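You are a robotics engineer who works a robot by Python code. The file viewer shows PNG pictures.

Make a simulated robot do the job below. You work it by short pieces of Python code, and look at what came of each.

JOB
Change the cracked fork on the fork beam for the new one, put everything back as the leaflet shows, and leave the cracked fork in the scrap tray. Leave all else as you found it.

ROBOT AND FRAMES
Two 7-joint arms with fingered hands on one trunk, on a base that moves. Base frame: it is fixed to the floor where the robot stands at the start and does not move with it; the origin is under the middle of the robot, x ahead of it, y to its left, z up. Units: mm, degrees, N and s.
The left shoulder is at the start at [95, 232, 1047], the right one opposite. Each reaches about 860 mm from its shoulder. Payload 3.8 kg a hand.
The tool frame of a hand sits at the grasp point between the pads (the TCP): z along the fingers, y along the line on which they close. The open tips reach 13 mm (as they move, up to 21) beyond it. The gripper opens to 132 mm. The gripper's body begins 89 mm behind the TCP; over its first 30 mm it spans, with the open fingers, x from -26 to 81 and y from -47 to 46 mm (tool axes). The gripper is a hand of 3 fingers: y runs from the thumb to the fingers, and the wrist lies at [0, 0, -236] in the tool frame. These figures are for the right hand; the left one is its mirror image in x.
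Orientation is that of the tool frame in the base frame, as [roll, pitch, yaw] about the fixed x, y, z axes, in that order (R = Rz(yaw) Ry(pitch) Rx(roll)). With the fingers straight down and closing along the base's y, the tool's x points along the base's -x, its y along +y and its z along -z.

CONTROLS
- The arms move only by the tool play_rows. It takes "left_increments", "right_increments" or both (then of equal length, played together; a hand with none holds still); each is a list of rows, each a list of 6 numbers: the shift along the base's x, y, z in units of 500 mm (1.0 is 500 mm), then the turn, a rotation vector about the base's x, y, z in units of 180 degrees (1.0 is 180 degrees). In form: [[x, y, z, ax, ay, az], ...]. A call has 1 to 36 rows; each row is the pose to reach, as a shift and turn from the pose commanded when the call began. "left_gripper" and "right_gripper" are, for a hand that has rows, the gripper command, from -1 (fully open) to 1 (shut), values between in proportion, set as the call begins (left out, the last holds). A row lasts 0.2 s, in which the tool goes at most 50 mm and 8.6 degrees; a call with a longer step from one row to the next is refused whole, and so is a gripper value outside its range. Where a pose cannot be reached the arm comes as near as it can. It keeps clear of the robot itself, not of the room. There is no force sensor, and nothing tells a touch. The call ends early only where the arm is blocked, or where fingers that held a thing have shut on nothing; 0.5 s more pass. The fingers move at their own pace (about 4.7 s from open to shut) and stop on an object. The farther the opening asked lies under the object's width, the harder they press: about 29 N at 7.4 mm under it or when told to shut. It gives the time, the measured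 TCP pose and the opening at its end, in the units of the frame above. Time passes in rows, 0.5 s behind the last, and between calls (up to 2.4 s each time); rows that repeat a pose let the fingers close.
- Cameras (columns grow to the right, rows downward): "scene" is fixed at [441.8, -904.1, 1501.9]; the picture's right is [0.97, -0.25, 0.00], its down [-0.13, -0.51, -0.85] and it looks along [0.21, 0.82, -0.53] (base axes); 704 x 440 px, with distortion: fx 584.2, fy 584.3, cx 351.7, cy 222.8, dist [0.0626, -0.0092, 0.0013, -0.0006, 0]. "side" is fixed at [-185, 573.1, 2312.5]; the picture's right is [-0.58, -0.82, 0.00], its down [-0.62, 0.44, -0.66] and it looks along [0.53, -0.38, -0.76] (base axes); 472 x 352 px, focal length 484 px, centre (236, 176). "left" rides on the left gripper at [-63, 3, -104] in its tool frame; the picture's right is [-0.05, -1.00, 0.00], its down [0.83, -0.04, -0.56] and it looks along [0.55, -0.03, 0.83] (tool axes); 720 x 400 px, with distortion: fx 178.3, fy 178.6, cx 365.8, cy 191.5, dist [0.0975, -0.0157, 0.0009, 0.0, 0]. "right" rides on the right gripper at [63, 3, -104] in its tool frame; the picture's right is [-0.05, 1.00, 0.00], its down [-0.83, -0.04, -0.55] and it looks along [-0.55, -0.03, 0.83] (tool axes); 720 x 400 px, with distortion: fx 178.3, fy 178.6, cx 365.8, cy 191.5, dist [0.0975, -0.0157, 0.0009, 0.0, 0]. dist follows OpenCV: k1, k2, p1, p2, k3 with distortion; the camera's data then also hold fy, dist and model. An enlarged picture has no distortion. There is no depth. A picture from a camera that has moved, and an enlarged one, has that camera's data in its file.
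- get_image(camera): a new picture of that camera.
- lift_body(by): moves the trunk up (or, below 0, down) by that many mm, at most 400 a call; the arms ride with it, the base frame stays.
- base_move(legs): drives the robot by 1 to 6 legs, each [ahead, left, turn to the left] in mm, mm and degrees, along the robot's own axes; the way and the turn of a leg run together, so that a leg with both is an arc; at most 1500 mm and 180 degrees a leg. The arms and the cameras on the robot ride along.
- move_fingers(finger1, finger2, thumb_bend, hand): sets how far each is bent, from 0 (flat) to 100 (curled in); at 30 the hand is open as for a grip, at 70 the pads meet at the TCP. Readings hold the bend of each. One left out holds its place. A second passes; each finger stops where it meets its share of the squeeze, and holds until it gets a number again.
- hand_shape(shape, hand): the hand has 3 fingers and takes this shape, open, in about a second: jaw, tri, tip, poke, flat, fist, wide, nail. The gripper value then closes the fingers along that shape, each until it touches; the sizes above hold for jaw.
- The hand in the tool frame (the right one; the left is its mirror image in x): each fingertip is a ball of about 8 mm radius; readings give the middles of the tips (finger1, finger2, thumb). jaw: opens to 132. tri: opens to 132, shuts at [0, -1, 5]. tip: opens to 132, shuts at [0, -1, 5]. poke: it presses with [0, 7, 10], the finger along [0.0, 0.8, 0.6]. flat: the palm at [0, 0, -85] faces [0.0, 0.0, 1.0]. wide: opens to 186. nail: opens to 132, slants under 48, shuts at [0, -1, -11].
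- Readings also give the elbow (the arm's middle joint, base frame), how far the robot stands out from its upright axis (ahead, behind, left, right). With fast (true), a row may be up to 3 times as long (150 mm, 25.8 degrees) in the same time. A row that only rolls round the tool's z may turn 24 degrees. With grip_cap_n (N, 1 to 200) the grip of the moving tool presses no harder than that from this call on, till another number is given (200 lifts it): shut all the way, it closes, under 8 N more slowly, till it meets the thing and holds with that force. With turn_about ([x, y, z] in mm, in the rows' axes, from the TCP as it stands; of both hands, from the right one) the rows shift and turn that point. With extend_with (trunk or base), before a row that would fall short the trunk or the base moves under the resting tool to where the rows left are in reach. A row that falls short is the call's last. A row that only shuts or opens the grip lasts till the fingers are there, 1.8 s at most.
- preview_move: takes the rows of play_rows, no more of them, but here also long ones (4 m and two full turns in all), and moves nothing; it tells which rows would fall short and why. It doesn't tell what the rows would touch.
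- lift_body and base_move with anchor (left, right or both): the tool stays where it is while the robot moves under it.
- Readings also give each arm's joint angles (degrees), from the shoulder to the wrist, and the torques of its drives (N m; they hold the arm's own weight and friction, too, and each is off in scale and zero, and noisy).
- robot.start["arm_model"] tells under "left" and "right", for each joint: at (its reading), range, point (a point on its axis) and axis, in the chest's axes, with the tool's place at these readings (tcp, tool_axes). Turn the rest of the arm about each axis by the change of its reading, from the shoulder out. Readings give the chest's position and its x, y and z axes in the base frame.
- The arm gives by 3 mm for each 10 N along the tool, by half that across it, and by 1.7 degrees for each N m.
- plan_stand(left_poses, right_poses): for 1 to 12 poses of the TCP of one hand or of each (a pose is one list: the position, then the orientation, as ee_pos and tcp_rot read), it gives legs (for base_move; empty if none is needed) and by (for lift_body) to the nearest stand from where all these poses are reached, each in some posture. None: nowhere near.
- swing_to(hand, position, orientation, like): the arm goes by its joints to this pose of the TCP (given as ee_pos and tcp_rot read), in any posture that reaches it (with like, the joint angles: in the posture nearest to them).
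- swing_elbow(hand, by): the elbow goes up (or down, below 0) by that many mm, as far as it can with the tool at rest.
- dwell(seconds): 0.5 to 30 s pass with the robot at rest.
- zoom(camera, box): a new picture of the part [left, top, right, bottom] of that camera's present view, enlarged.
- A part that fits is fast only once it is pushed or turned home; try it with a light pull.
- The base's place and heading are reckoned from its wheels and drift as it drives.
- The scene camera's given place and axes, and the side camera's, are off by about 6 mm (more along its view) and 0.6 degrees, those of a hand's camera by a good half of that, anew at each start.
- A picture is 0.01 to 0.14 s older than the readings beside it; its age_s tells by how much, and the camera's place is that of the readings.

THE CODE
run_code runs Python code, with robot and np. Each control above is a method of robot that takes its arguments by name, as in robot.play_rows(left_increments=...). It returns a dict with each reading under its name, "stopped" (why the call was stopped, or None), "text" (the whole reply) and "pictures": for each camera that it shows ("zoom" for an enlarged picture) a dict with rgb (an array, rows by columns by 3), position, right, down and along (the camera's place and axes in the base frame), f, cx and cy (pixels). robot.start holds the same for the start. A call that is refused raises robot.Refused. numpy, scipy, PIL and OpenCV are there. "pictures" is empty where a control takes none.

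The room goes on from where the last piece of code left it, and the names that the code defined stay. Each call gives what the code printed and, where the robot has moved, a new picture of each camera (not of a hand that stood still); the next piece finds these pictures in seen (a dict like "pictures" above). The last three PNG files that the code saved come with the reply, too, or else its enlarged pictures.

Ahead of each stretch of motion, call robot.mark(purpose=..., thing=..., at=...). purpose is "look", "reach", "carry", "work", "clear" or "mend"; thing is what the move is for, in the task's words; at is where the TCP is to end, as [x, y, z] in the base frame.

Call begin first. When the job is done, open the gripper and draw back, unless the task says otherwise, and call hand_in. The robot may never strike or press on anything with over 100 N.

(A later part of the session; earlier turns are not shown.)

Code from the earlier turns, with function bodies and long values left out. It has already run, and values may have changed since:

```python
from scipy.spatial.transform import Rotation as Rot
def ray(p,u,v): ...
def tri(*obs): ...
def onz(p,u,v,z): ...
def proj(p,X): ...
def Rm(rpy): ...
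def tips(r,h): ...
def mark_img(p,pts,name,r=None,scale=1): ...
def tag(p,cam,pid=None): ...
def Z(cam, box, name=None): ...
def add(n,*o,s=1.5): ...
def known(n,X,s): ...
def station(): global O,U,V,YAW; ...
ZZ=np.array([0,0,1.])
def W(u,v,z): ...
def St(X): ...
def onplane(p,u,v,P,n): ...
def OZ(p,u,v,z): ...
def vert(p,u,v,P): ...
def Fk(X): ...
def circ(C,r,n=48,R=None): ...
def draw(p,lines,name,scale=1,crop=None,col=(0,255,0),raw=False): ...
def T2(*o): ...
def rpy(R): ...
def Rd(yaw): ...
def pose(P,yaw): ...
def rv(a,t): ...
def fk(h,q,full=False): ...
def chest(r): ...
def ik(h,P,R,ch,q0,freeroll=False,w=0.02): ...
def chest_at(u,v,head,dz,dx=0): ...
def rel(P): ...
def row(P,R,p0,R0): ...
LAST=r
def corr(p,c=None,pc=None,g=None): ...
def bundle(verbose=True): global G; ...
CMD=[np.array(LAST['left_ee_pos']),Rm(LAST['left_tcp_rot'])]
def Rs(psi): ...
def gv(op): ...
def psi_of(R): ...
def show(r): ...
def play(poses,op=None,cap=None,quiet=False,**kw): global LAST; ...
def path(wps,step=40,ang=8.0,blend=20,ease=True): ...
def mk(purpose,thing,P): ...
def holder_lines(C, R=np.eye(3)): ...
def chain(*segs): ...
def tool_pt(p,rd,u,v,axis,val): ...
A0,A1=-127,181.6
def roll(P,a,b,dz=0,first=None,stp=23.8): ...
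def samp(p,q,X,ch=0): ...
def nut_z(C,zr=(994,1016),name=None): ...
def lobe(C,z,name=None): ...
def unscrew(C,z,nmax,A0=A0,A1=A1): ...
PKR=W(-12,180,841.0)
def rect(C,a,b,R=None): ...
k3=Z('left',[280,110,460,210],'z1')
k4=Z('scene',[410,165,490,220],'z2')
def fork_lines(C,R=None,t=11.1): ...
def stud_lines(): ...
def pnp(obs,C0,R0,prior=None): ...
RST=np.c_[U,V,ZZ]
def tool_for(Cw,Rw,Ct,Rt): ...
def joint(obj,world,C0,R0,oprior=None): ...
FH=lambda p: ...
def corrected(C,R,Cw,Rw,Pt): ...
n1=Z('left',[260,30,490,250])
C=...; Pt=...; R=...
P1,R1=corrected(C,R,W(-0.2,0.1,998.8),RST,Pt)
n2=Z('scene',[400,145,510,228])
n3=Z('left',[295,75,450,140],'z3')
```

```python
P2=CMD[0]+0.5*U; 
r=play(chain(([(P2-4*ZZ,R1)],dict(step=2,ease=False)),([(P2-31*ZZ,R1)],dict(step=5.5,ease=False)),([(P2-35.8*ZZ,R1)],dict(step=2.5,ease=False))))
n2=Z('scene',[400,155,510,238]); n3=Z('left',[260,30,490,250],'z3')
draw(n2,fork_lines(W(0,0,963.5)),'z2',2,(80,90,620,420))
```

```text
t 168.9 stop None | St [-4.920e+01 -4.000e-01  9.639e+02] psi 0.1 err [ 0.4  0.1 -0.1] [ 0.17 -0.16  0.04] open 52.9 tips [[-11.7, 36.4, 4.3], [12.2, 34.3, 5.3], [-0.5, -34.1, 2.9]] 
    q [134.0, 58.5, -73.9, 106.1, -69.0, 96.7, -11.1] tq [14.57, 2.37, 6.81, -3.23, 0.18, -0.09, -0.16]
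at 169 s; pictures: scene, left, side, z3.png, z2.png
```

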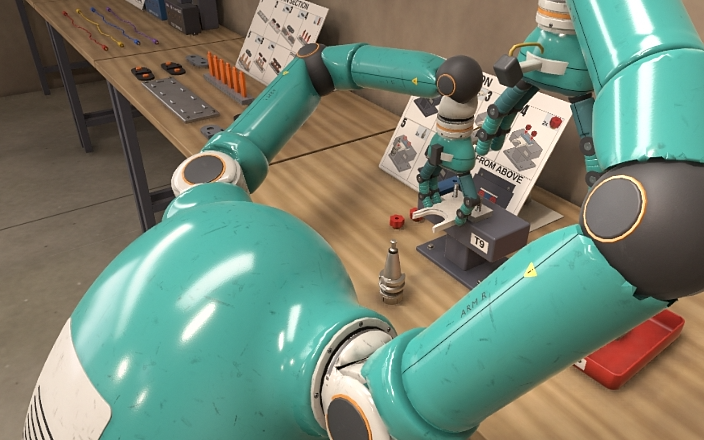

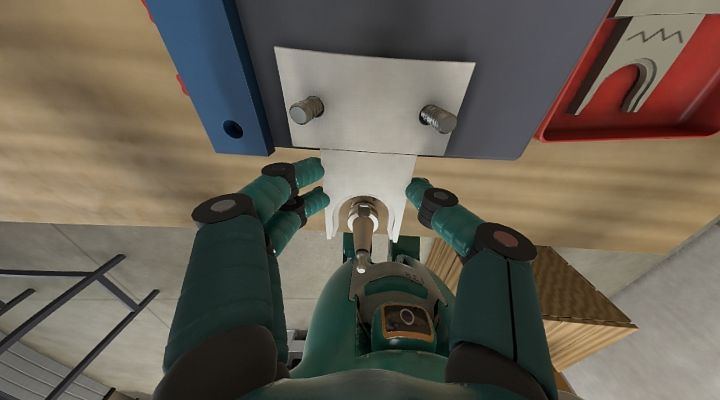

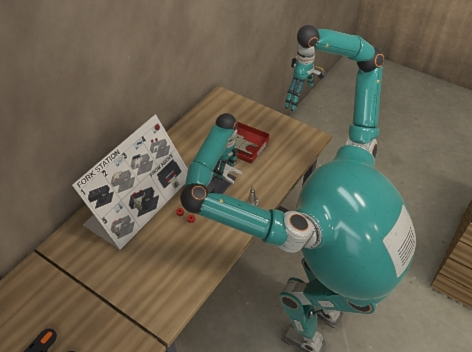

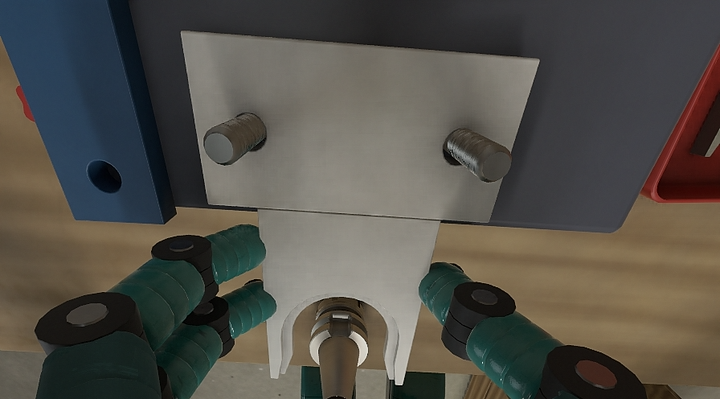

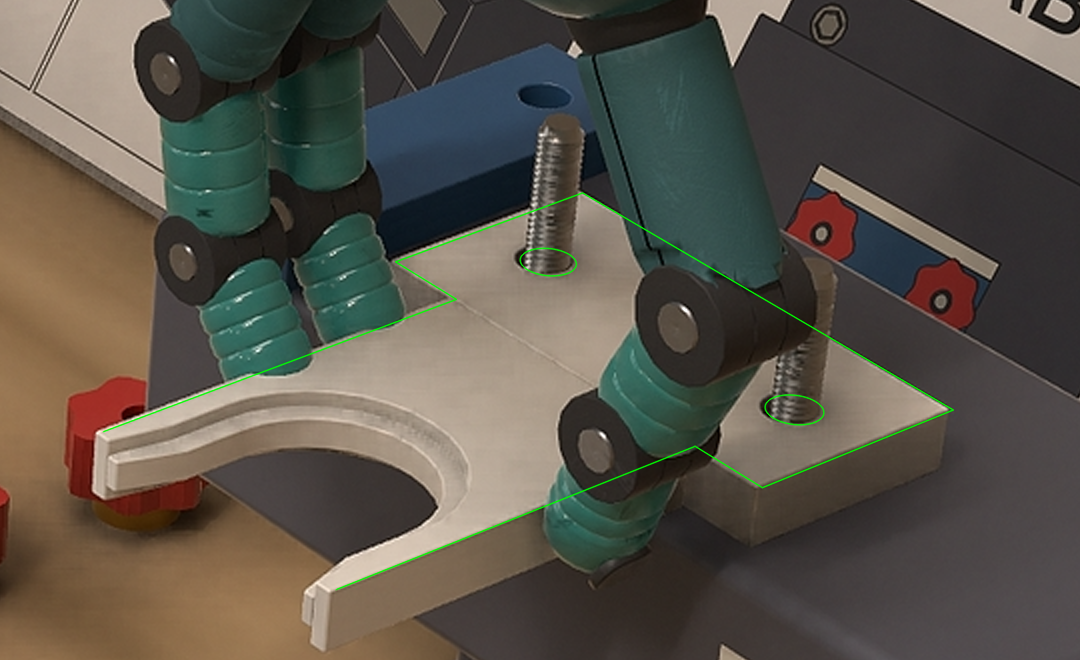

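```python
B1,B2=OZ(k4,204,197,962.3),OZ(k4,392,128.5,962.3); print(St(B1),St(B2),St(OZ(k3,212.5,231,962.3)),St(OZ(k3,510,243,962.3)))
P=CMD[0].copy()
mk('clear','new fork',P+25*ZZ)
r=play([(P,CMD[1])]+path([(P+25*ZZ,Rs(0))],step=13,ease=False),op=70)
CMD[0]=CMD[0]+0.6*U
GB=W(11.8,77.0,961.6)
mk('reach','blue clamp bar',GB)
r=play(path([(W(-47,3,1016),Rs(12)),(GB+54*ZZ-4*V,Rs(80)),(GB+24*ZZ,Rs(90))],step=20,ang=8.4,blend=12),op=103)
k1=Z('left',[280,110,460,215]); k2=Z('scene',[400,155,500,230],'z2')
draw(k1,[rect((B1+B2)/2,44.7,15),circ(B1,4.8),circ(B2,4.8)],'z1',2)
```

```text
[-17.2  75.9 962.3] [ 42.4  76.4 962.3] [-16.8  76.8 962.3] [ 42.6  77.7 962.3]
t 170.8 stop None | St [-5.010e+01 -9.000e-01  9.889e+02] psi 0.2 err [-0.5 -0.4 -0.1] [ 0.33 -0.31  0.17] open 68.7 tips [[-12.1, 43.9, 4.9], [11.6, 43.2, 5.6], [0.4, -43.9, 4.4]] 
    q [137.0, 58.5, -74.0, 103.5, -65.9, 98.6, -12.4] tq [13.66, 2.95, 6.71, -3.33, 0.07, -0.03, -0.13]
t 173.8 stop None | St [ 10.3  75.9 984.7] psi 90.1 err [-1.5 -1.1 -0.9] [0.08 0.35 0.07] open 99.9 tips [[-11.1, 59.0, 5.6], [11.7, 59.4, 5.1], [0.1, -60.7, 3.6]] 
    q [140.1, 66.0, -85.6, 94.4, -65.8, 96.3, 58.7] tq [14.08, 2.0, 6.58, -3.39, 0.17, -0.13, -0.22]
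at 174 s; pictures: scene, left, side, z2.png, z1.png
```

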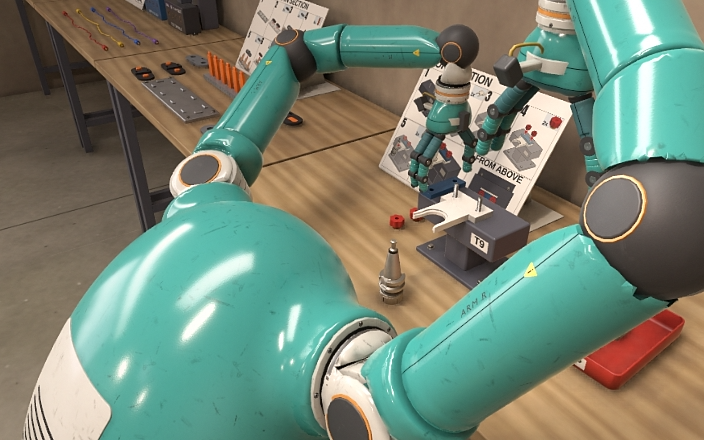

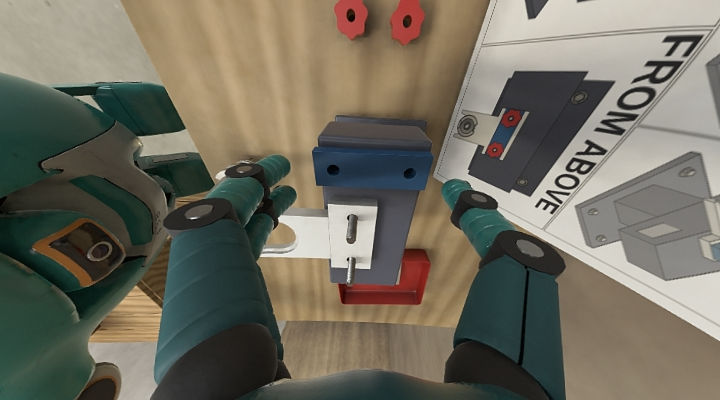

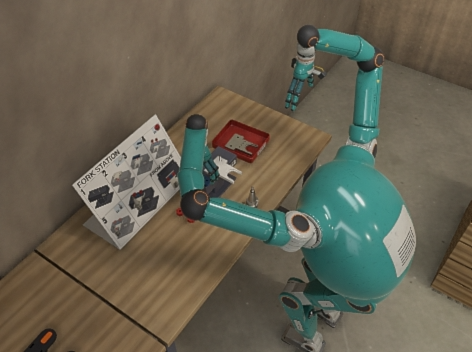

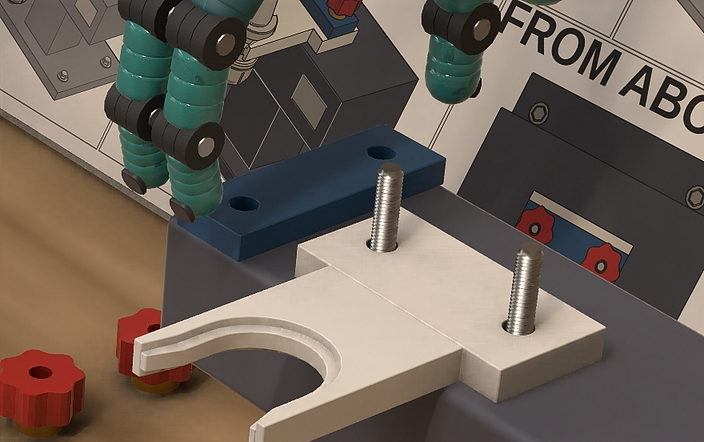

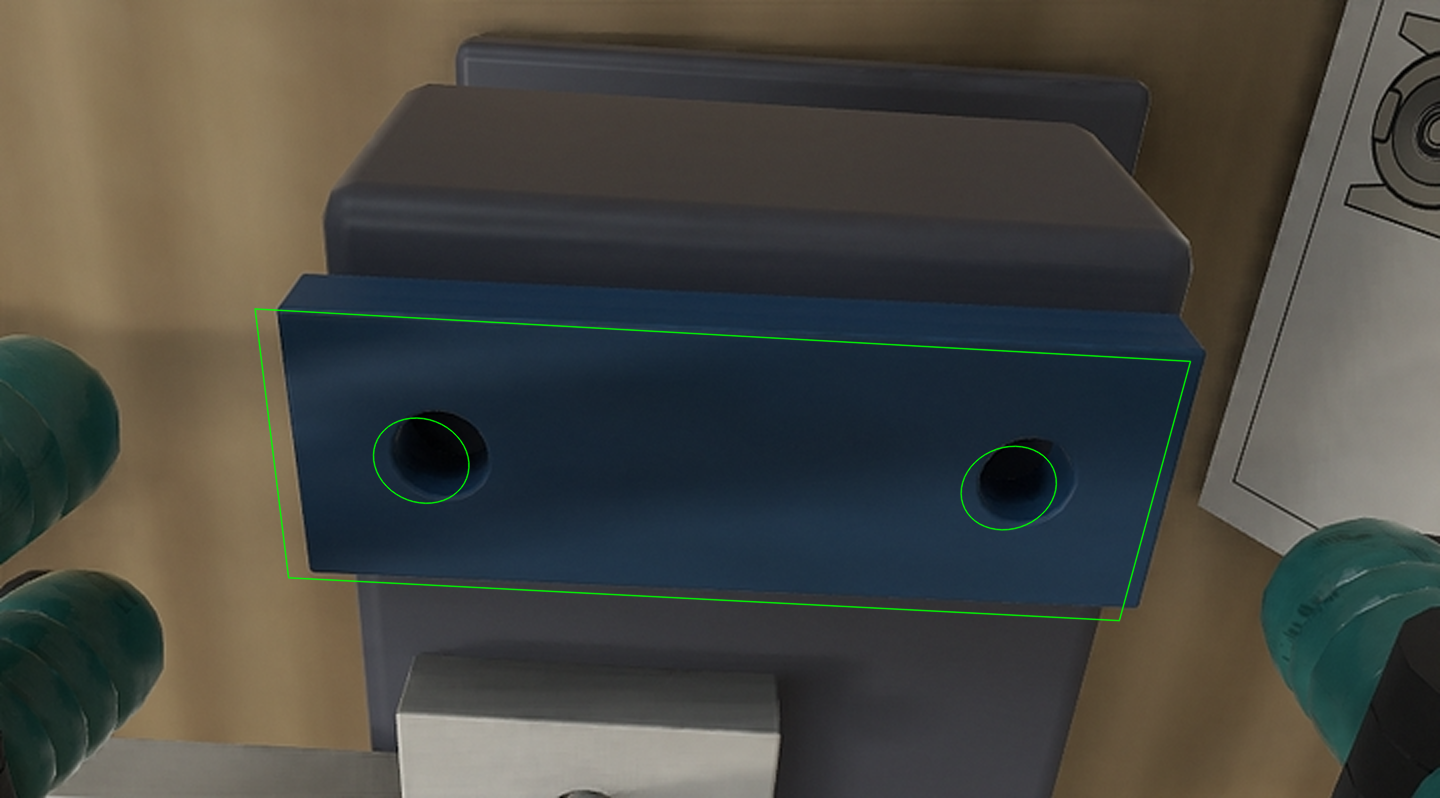

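```python
CMD[1]=CMD[1]@rv([1,0,0],np.radians(-0.15))
GB2=GB+2.3*U+0.8*V+0.3*ZZ
r=play(path([(GB2,Rs(90.3))],step=11))
r=play([(GB2,Rs(90.3))],op=81)
k1=Z('left',[270,125,470,235],'z1')
mk('carry','blue clamp bar',W(0,-1.5,973))
PBH=W(0,-1.5,1007)
r=play(chain(([(GB2+8*ZZ,Rs(90.3))],dict(step=4,ease=False)),([(GB2+50*ZZ-3*V,Rs(102)),(PBH+8*ZZ+3*V,Rs(174)),(PBH,Rs(180))],dict(step=18,ang=8.4,blend=12))))
o1=Z('left',[270,125,470,235],'z2'); o2=Z('scene',[425,150,515,225],'z3')
```

```text
t 174.9 stop None | St [ 14.   77.4 961.5] psi 90.5 err [-0.1 -0.4 -0.4] [-0.11  0.28  0.17] open 99.9 tips [[-11.1, 59.0, 5.6], [11.7, 59.4, 5.1], [0.1, -60.7, 3.6]] 
    q [137.8, 66.4, -86.1, 96.1, -67.5, 93.7, 59.5] tq [14.42, 2.2, 6.52, -3.3, 0.12, -0.1, -0.19]
t 176.2 stop None | St [ 14.4  77.  961.6] psi 90.5 err [ 0.3 -0.8 -0.3] [-0.07  0.19  0.17] open 81.6 tips [[-11.4, 49.2, 5.8], [12.4, 48.7, 5.1], [-0.2, -52.1, 4.5]] 
    q [137.8, 66.3, -86.1, 96.1, -67.7, 93.6, 59.5] tq [13.6, 1.11, 6.29, -3.74, 0.08, -0.22, -0.2]
t 179.7 stop None | St [-4.0000e-01 -1.7000e+00  1.0056e+03] psi 180.0 err [-0.4 -0.2 -1.4] [ 0.05  0.44 -0.04] open 82.9 tips [[-11.4, 49.2, 5.8], [12.4, 48.7, 5.1], [-0.1, -54.0, 4.2]] 
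    q [151.6, 55.1, -96.3, 89.1, -57.1, 90.9, 152.1] tq [14.96, 2.48, 6.69, -4.41, 0.16, -0.17, -0.17]
at 180 s; pictures: scene, left, side, z1.png, z2.png, z3.png
```

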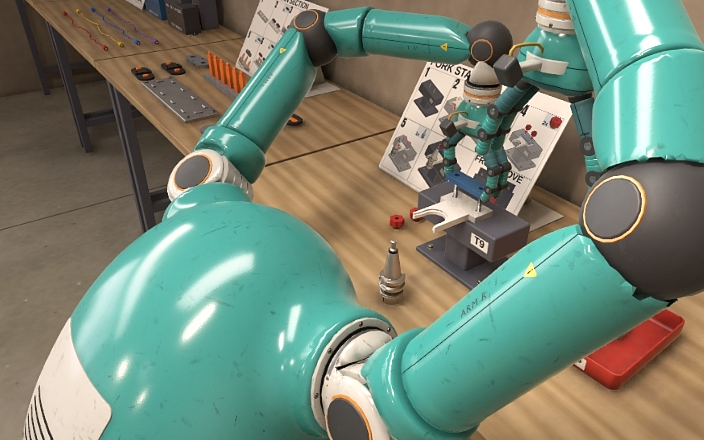

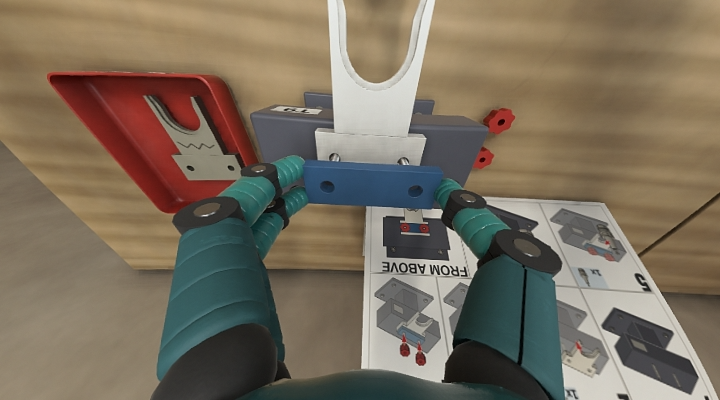

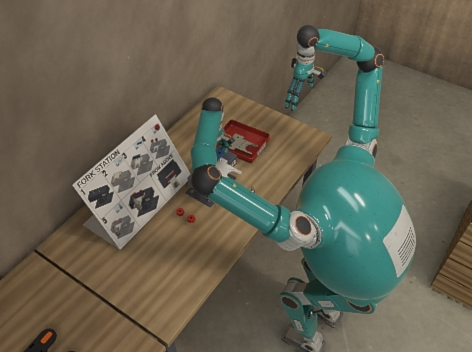

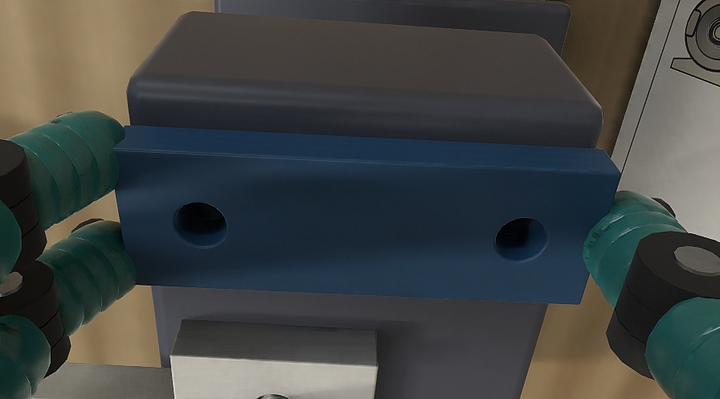

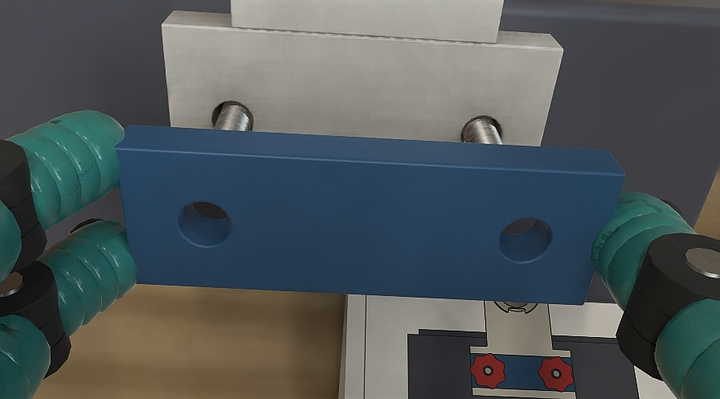

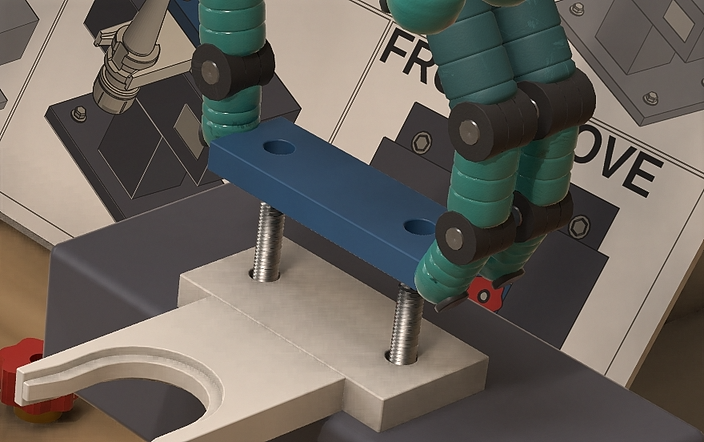

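```python
Cf,Rf,e=pnp([(o2,(-21.8,44.7,0),180.5,275),(o2,(-21.8,-44.7,0),384,402),(o2,(21.8,-44.7,0),488,356),(o2,(0,29.85,0),265,274),(o2,(0,-29.85,0),402,356.5)],W(0,0,963.5),RST,prior=[3,3,.05,.02,.02,2]); print(St(Cf),np.degrees(Rot.from_matrix(Rf@RST.T).as_rotvec()).round(2),e)
Fw=lambda m:Cf+Rf@np.array(m,float)
BH=lambda p:[(p,(0,-29.85,0),205,224),(p,(0,29.85,0),526,240),(p,(-15,-44.7,0),116,148,2),(p,(-15,44.7,0),625,174,2),(p,(15,44.7,0),584,305,2),(p,(15,-44.7,0),136,283,2)]
C,R,Pt,Rtt=joint(BH(o1)+[(o2,(0,29.85,0),278.5,147.5),(o2,(0,-29.85,0),419.5,227.5),(o2,(-15,44.7,0),211,146,1.5),(o2,(15,44.7,0),281,118,1.5),(o2,(-15,44.7,-10),209,171,1.5)],
  [(o1,Fw((-21.8,-44.7,0)),162,24,1.5),(o1,Fw((-21.8,44.7,0)),563,48,1.5),(o1,Fw((0,-29.85,0)),232,118.5,2),(o1,Fw((0,29.85,0)),482,133,2)],W(0,0,1007),RST,oprior=[9,9,9,.7,.7,3])
```

```text
[-7.000e-01 -5.000e-01  9.635e+02] [ 0.   -0.    0.07] 2.0
part [1.3000e+00 1.0000e+00 1.0065e+03] rot(u,v,z) [ 0.08 -0.13  0.14] | tcp true [ 4.0000e-01 -1.9000e+00  1.0058e+03] cmd [  -0.    -1.5 1007. ] maxres 2.1
at 180 s; pictures: none, as the robot has not moved
```

```python
P1=CMD[0]-1.2*U-1.0*V-4.2*ZZ; R1=rv(ZZ,np.radians(-.12))@CMD[1]
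r=play(path([(P1,R1)],step=3))
o1=Z('left',[270,125,470,235],'z2'); o2=Z('scene',[425,150,515,225])
def bar_lines(C): return [rect(C,15,44.7)]+[circ(C+v*V,4.8) for v in(-29.85,29.85)]
draw(o2,bar_lines(W(0,0,1002.3)),'z3',2,(150,80,550,420))
```

```text
t 180.7 stop None | St [-9.0000e-01 -3.6000e+00  1.0033e+03] psi 179.9 err [ 0.3 -1.1  0.5] [-0.04  0.41 -0.01] open 82.9 tips [[-11.4, 49.2, 5.8], [12.4, 48.7, 5.1], [-0.1, -54.0, 4.2]] 
    q [152.3, 55.0, -97.8, 90.0, -56.5, 89.5, 152.1] tq [14.84, 1.7, 6.2, -4.75, 0.24, -0.16, -0.22]
at 181 s; pictures: scene, left, side, z2.png, z3.png
```

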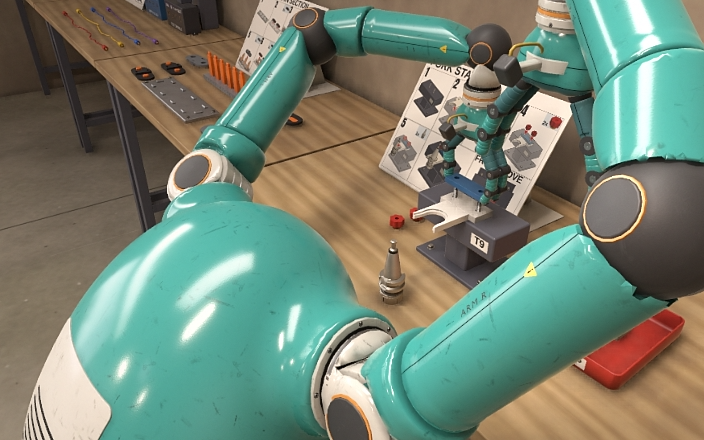

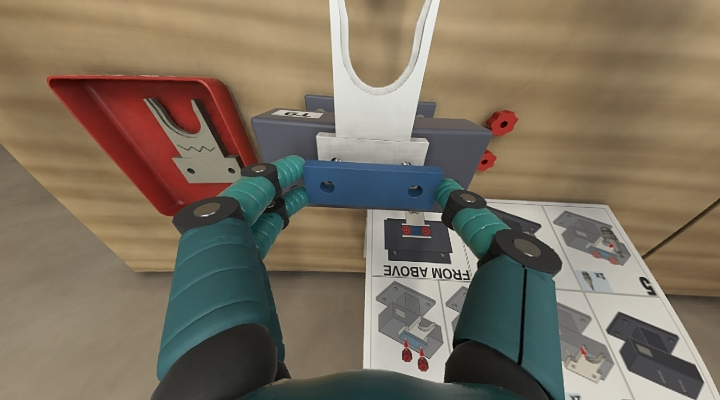

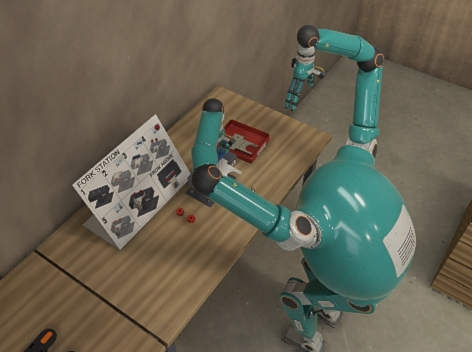

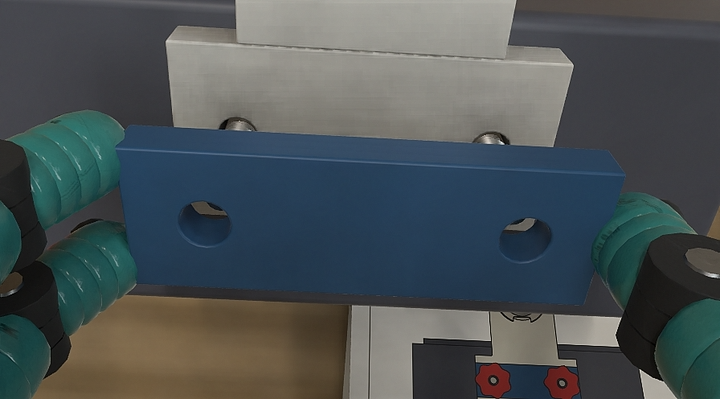

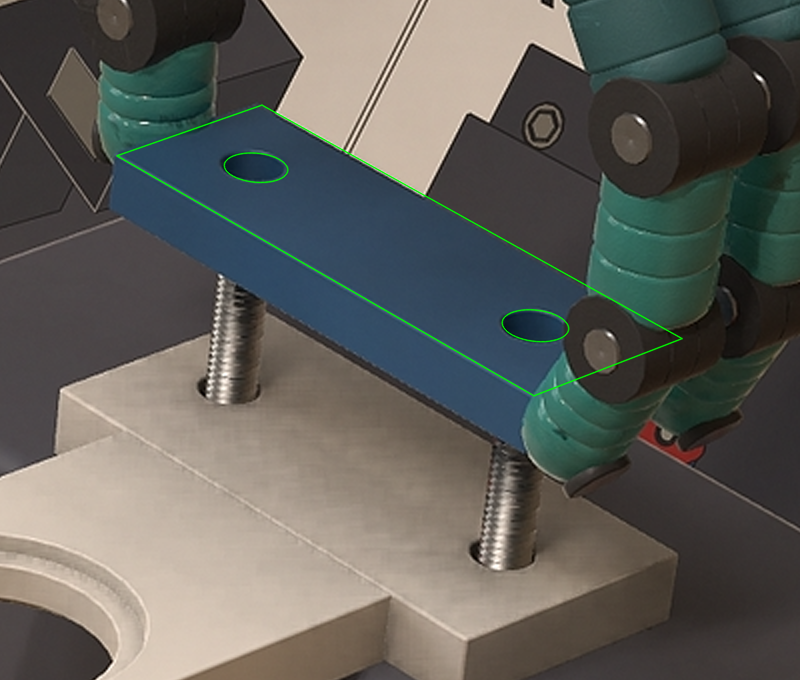

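```python
C,R,Pt,Rtt=joint(BH(o1)+[(o2,(0,29.85,0),277,163),(o2,(0,-29.85,0),417.5,242.5)],
  [(o1,Fw((-21.8,-44.7,0)),166,40,1.5),(o1,Fw((-21.8,44.7,0)),573,64,1.5)],W(0,0,1003),RST,oprior=[9,9,9,.5,.5,3])
d=W(0,0,0)-C; d[2]=0; assert np.linalg.norm(d)<1.6
P1=CMD[0]+0.7*d; zc=CMD[0][2]-C[2]
def atz(P,z): return np.array([P[0],P[1],z])
r=play(path([(atz(P1,zc+1001.5),R1),(atz(P1,zc+996),R1)],step=2.5,blend=1))
o1=Z('left',[270,125,470,235],'z2'); o2=Z('scene',[425,150,515,225])
draw(o2,bar_lines(W(0,0,996)),'z3',2,(150,80,550,420))
```

```text
part [-1.0000e+00 -8.0000e-01  1.0029e+03] rot(u,v,z) [0.19 0.11 0.12] | tcp true [-3.0000e-01 -3.1000e+00  1.0041e+03] cmd [  -1.2   -2.5 1002.8] maxres 1.0
t 181.7 stop None | St [ 3.000e-01 -1.900e+00  9.962e+02] psi 179.9 err [0.8 0.  0.3] [-0.04  0.41 -0.01] open 82.9 tips [[-11.4, 49.2, 5.8], [12.4, 48.7, 5.1], [-0.1, -54.0, 4.2]] 
    q [151.7, 55.2, -98.0, 90.6, -57.1, 88.8, 152.1] tq [15.08, 2.64, 6.45, -4.42, 0.16, -0.14, -0.14]
at 182 s; pictures: scene, left, side, z2.png, z3.png
```

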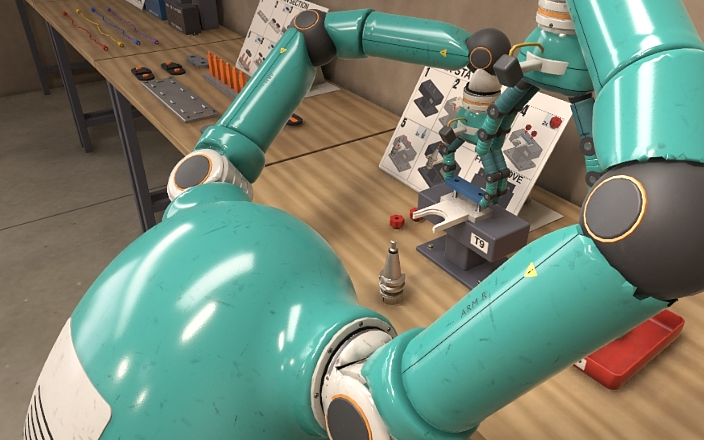

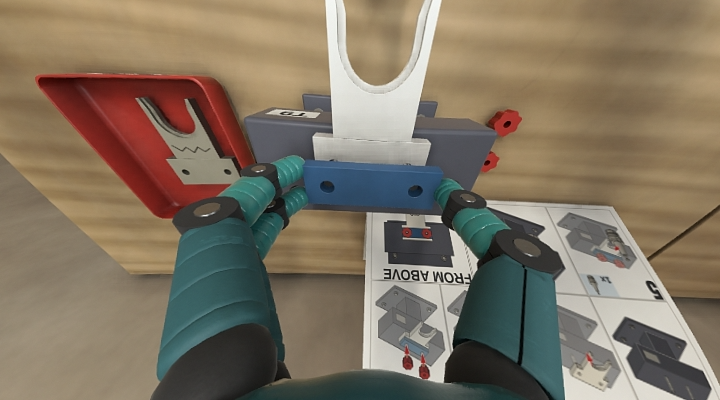

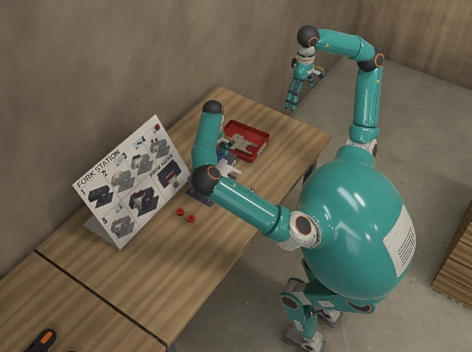

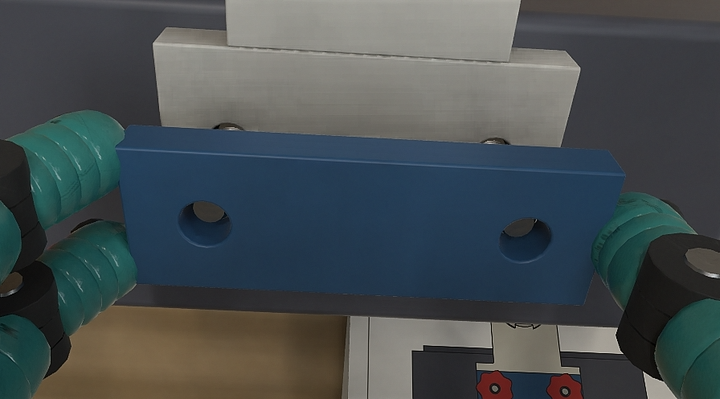

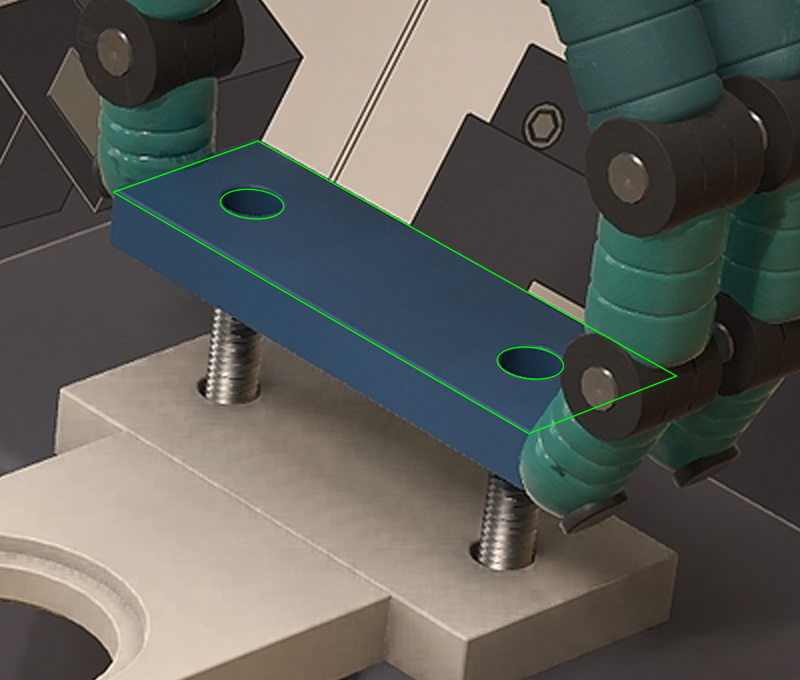

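```python
P=CMD[0].copy()
r=play(chain(([(P-19*ZZ,R1)],dict(step=5,ease=False)),([(P-23.6*ZZ,R1)],dict(step=2.5,ease=False)))); assert not r['stopped']
P=CMD[0].copy()
mk('clear','blue clamp bar',P+40*ZZ)
r=play([(P,R1)]+path([(P+36*ZZ,R1)],step=18,ease=False),op=101)
o2=Z('scene',[425,160,515,235]); draw(o2,bar_lines(W(0,0,973.7)),'z3',2,(100,80,550,420))
o3=Z('scene',[375,195,435,235],'z2')
mk('reach','right red nut',PKR)
r=play(path([(W(0,4,1030),Rs(180)),(W(-12,180,1022),Rs(A1)),(W(-12,180,866),Rs(A1))],step=30,blend=22),op=38)
o4=Z('left',[305,120,430,215],'z1')
```

```text
t 183.2 stop None | St [-9.000e-01 -2.200e+00  9.743e+02] psi 179.8 err [-0.4 -0.3  2. ] [-0.16  0.15 -0.11] open 82.8 tips [[-11.4, 49.2, 5.8], [12.4, 48.7, 5.1], [-0.1, -54.0, 4.2]] 
    q [149.9, 55.5, -98.6, 93.2, -58.6, 85.9, 153.4] tq [13.79, 2.1, 6.01, -3.78, 0.23, -0.08, -0.19]
t 185.3 stop None | St [  -2.2   -4.6 1009.7] psi 179.8 err [-1.7 -2.7  1.4] [-0.1   0.28 -0.11] open 100.4 tips [[-11.6, 57.7, 5.9], [12.0, 57.3, 5.2], [0.6, -59.8, 3.9]] 
    q [152.2, 55.0, -97.0, 89.4, -56.5, 90.4, 152.0] tq [15.02, 1.88, 5.98, -4.61, 0.19, -0.02, -0.21]
t 188.3 stop None | St [-10.8 181.1 866.6] psi -178.2 err [1.2 1.1 0.6] [0.2  0.3  0.17] open 38.5 tips [[-12.4, 25.4, 5.5], [12.3, 26.8, 4.6], [0.4, -28.2, 4.0]] 
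    q [138.8, 82.5, -105.6, 109.6, -72.2, 78.1, 142.1] tq [11.48, 0.63, 6.45, -3.17, 0.11, -0.16, -0.2]
at 188 s; pictures: scene, left, side, z3.png, z2.png, z1.png
```

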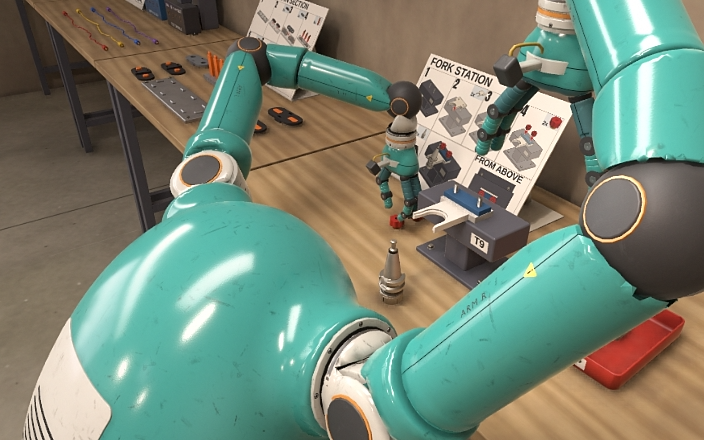

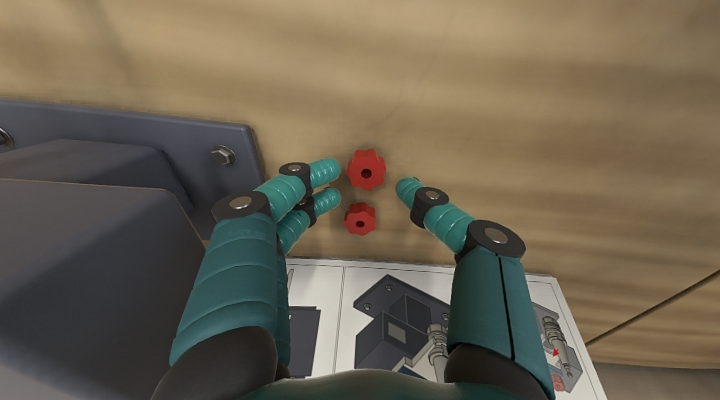

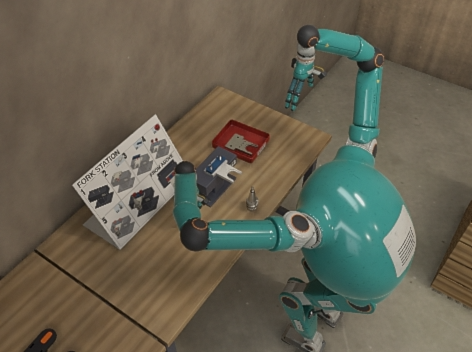

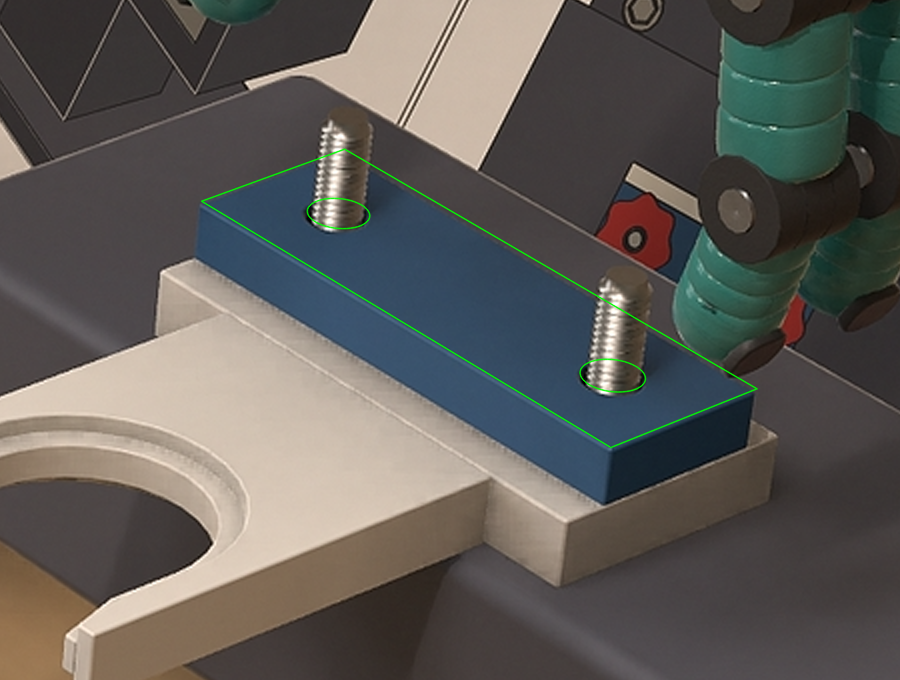

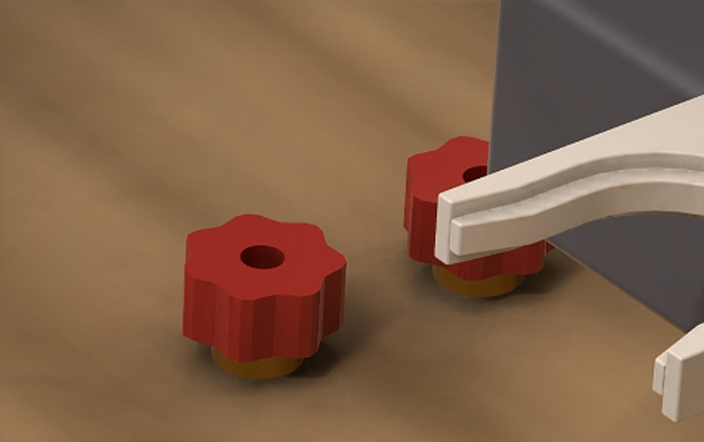

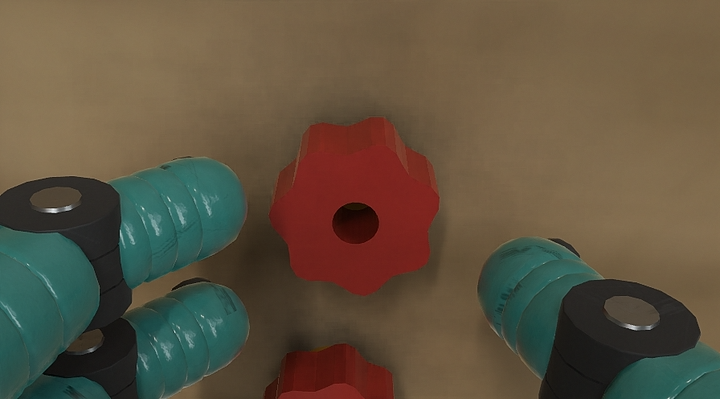

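```python
Xn=OZ(o4,355.5,223,844.2); print(St(Xn),St(OZ(o3,262,257,844.2)))
d=Xn-np.array(LAST['left_ee_pos']); d[2]=0; print(d@RST)
CMD[1]=rv([0,1,0],np.radians(0.28))@CMD[1]
PGn=atz(CMD[0]+d,841.2)
r=play(path([(PGn,Rs(A1))],step=12))
r=play([(PGn,Rs(A1))],op=20)
p1=Z('left',[310,140,430,230],'z1')
mk('carry','right red nut',W(0,-29.9,999))
r=play(chain(([(PGn+8*ZZ,Rs(A1))],dict(step=8,ease=False)),([(atz(PGn,1028),Rs(A1)),(W(0,-27,1035),Rs(A1)),(W(0,-29.5,1014),Rs(A1))],dict(step=34,blend=20))))
p2=Z('left',[310,120,450,230],'z2'); p3=Z('scene',[445,160,515,215],'z3')
```

```text
[-12.8 179.1 844.2] [-13.1 178.9 844.2]
[-2.00755311 -2.01441028  0.        ]
t 189.4 stop None | St [-15.  177.5 840.4] psi -178.2 err [-1.  -0.5 -0.8] [-0.02 -0.22  0.17] open 38.5 tips [[-12.4, 25.4, 5.5], [12.3, 26.8, 4.6], [0.4, -28.2, 4.0]] 
    q [136.1, 82.2, -106.1, 111.4, -74.7, 74.6, 143.8] tq [11.79, 0.99, 6.41, -2.85, 0.12, -0.13, -0.14]
t 190.9 stop None | St [-14.9 177.6 840.6] psi -178.2 err [-0.9 -0.4 -0.6] [-0.02 -0.22  0.17] open 24.7 tips [[-12.9, 17.6, 4.9], [12.4, 18.6, 4.9], [-0.5, -21.2, 2.4]] 
    q [136.1, 82.3, -106.1, 111.4, -74.7, 74.6, 143.8] tq [11.75, 0.18, 6.54, -3.05, 0.19, -0.09, -0.17]
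t 194.1 stop None | St [-6.0000e-01 -2.9300e+01  1.0129e+03] psi -178.1 err [-0.6  0.2 -1.1] [ 0.04 -0.09  0.27] open 23.0 tips [[-12.9, 17.6, 4.9], [12.5, 19.6, 5.2], [0.0, -20.7, 4.3]] 
    q [152.7, 50.9, -96.0, 86.3, -56.1, 90.7, 155.6] tq [14.82, 3.0, 6.12, -4.23, 0.13, -0.17, -0.17]
at 194 s; pictures: scene, left, side, z1.png, z2.png, z3.png
```

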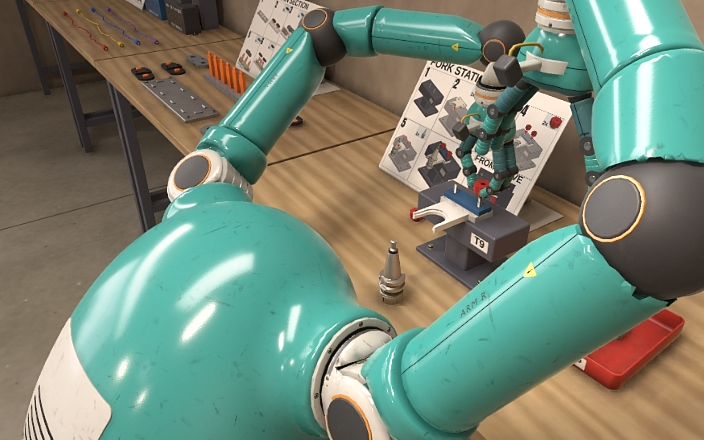

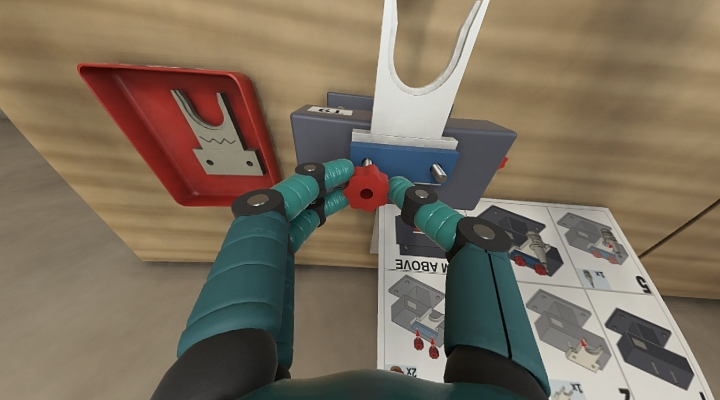

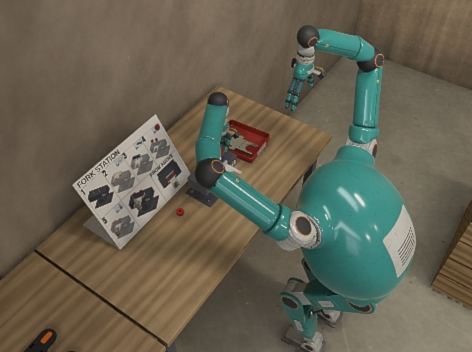

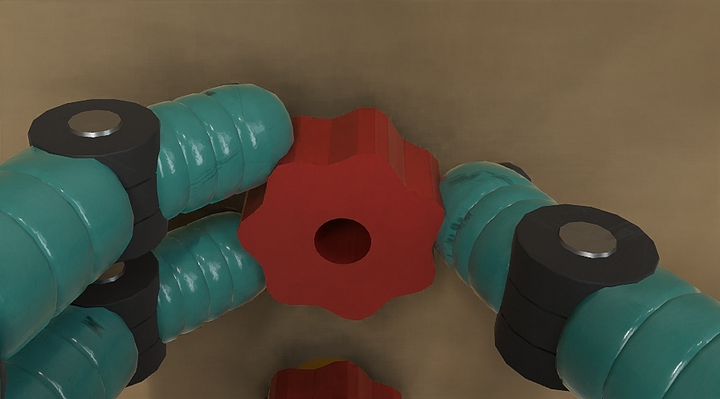

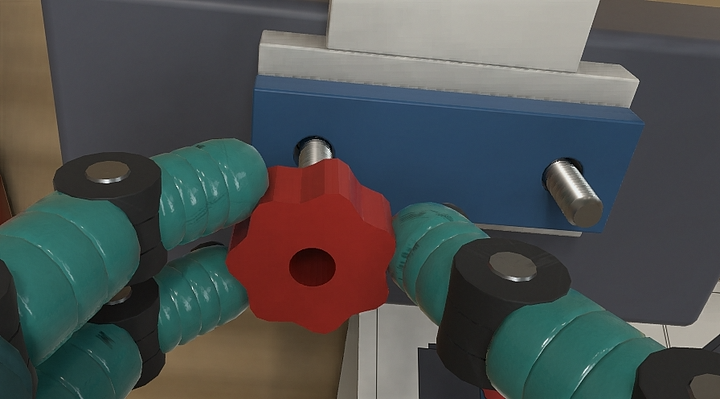

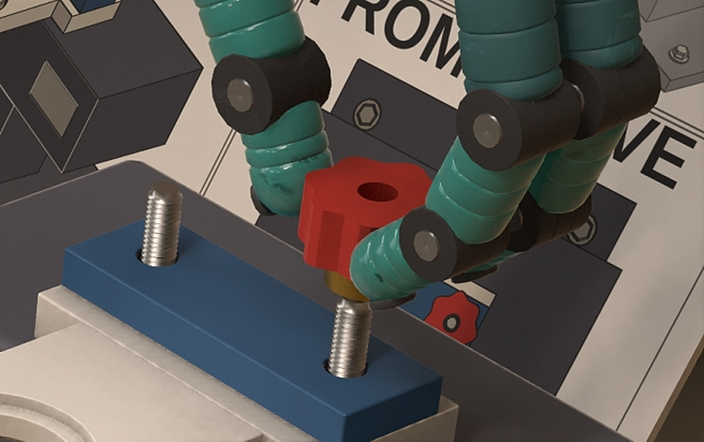

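```python
Cf,Rf,e=pnp([(p3,(-21.8,44.7,0),38,294),(p3,(21.8,-44.7,0),459,403)],Cf,RST,prior=[1,1,.05,.02,.02,.3]); print(St(Cf),e)
C,R,Pt,Rtt=joint([(p2,(0,0,0),312.5,267),(p3,(0,0,0),377,191)],[(p2,W(0,29.85,990.7),587,212),(p2,Fw((-21.8,-44.7,0)),259,43,2),(p2,Fw((-21.8,44.7,0)),639,80,2)],W(0,-29.85,1016),RST,oprior=[9,9,9,1,1,1])
def nut_lines(C,R,ph):
    a=np.linspace(0,2*np.pi,85); rr=14.85+1.15*np.cos(7*(a-np.radians(ph)))
    st=np.c_[rr*np.cos(a),rr*np.sin(a),0*a]
    return [C+st@R.T,C+(st-[0,0,14])@R.T,circ(C,4.2,R=R),circ(C+R@[0,0,-22],9,R=R)]
lb=lobe(C,C[2]); print(lb); ph=90+A1+lb[0]
p4=Z('left',[330,150,410,220]); p5=Z('scene',[460,170,505,208])
draw(p4,nut_lines(C,RST,ph),'z1',2,(150,0,570,399)); draw(p5,nut_lines(C,RST,ph),'z2',2,(150,50,520,400))
```

```text
[-3.000e-01  2.000e-01  9.635e+02] 1.1
part [   2.4  -29.9 1016.2] rot(u,v,z) [-0. -0. -0.] | tcp true [-5.0000e-01 -2.8800e+01  1.0128e+03] cmd [   0.   -29.5 1014. ] maxres 1.0
(-2.0, 1.19)
at 194 s; pictures: z1.png, z2.png
```

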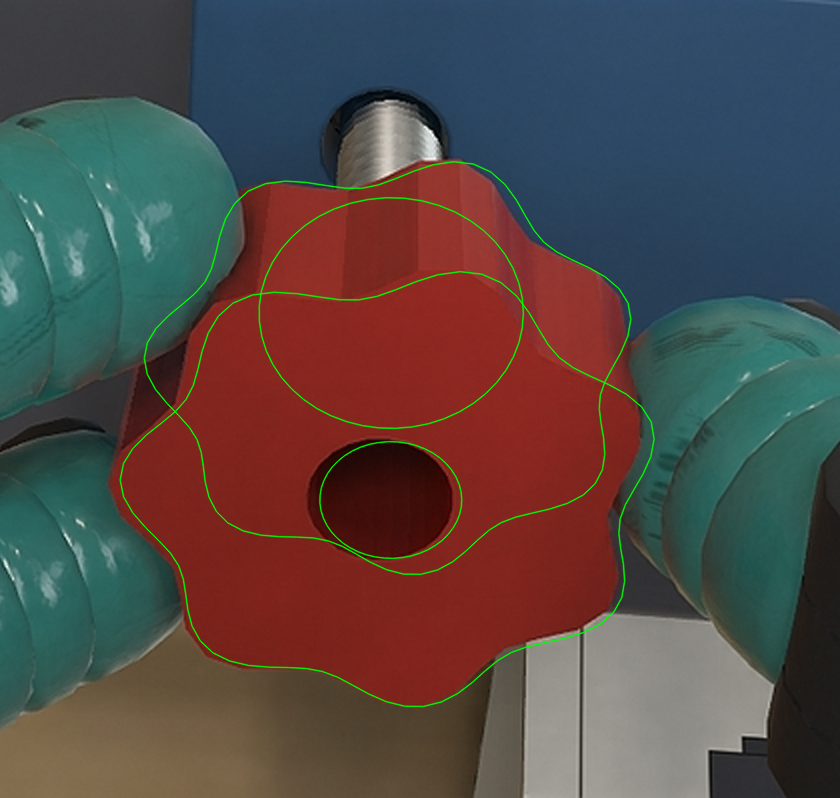

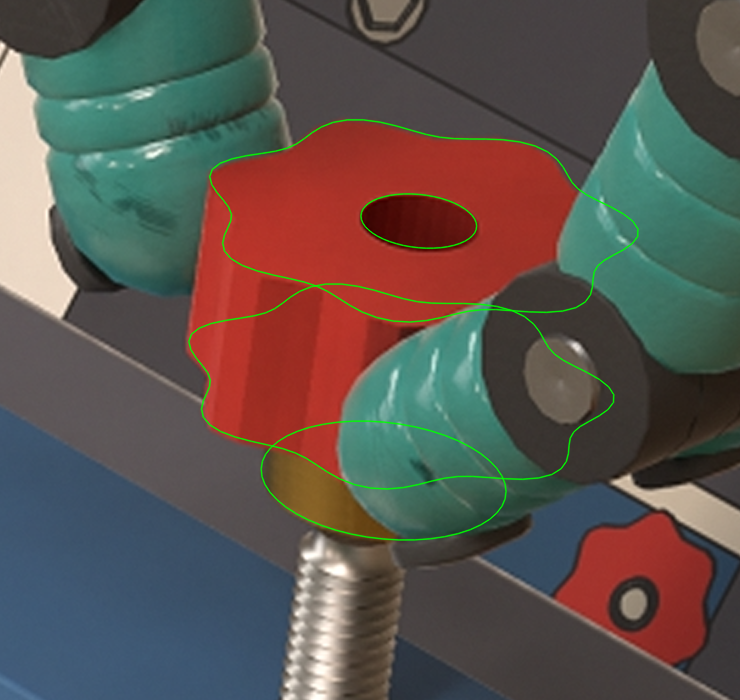

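```python
r=play(path([(CMD[0]-2.2*U-2.0*ZZ,Rs(A1))],step=2))
p2=Z('left',[310,120,450,230],'z2'); p3=Z('scene',[445,160,515,215],'z3')
```

```text
t 195.2 stop None | St [  -1.2  -30.3 1012.4] psi -178.2 err [ 1.  -0.8  0.4] [-0.02 -0.22  0.17] open 23.9 tips [[-12.9, 17.6, 4.9], [12.5, 19.6, 5.2], [0.0, -20.7, 4.3]] 
    q [152.7, 51.0, -96.0, 86.8, -56.2, 90.4, 155.8] tq [15.22, 2.83, 5.93, -4.54, 0.2, -0.06, -0.16]
at 195 s; pictures: scene, side, z2.png, z3.png
```

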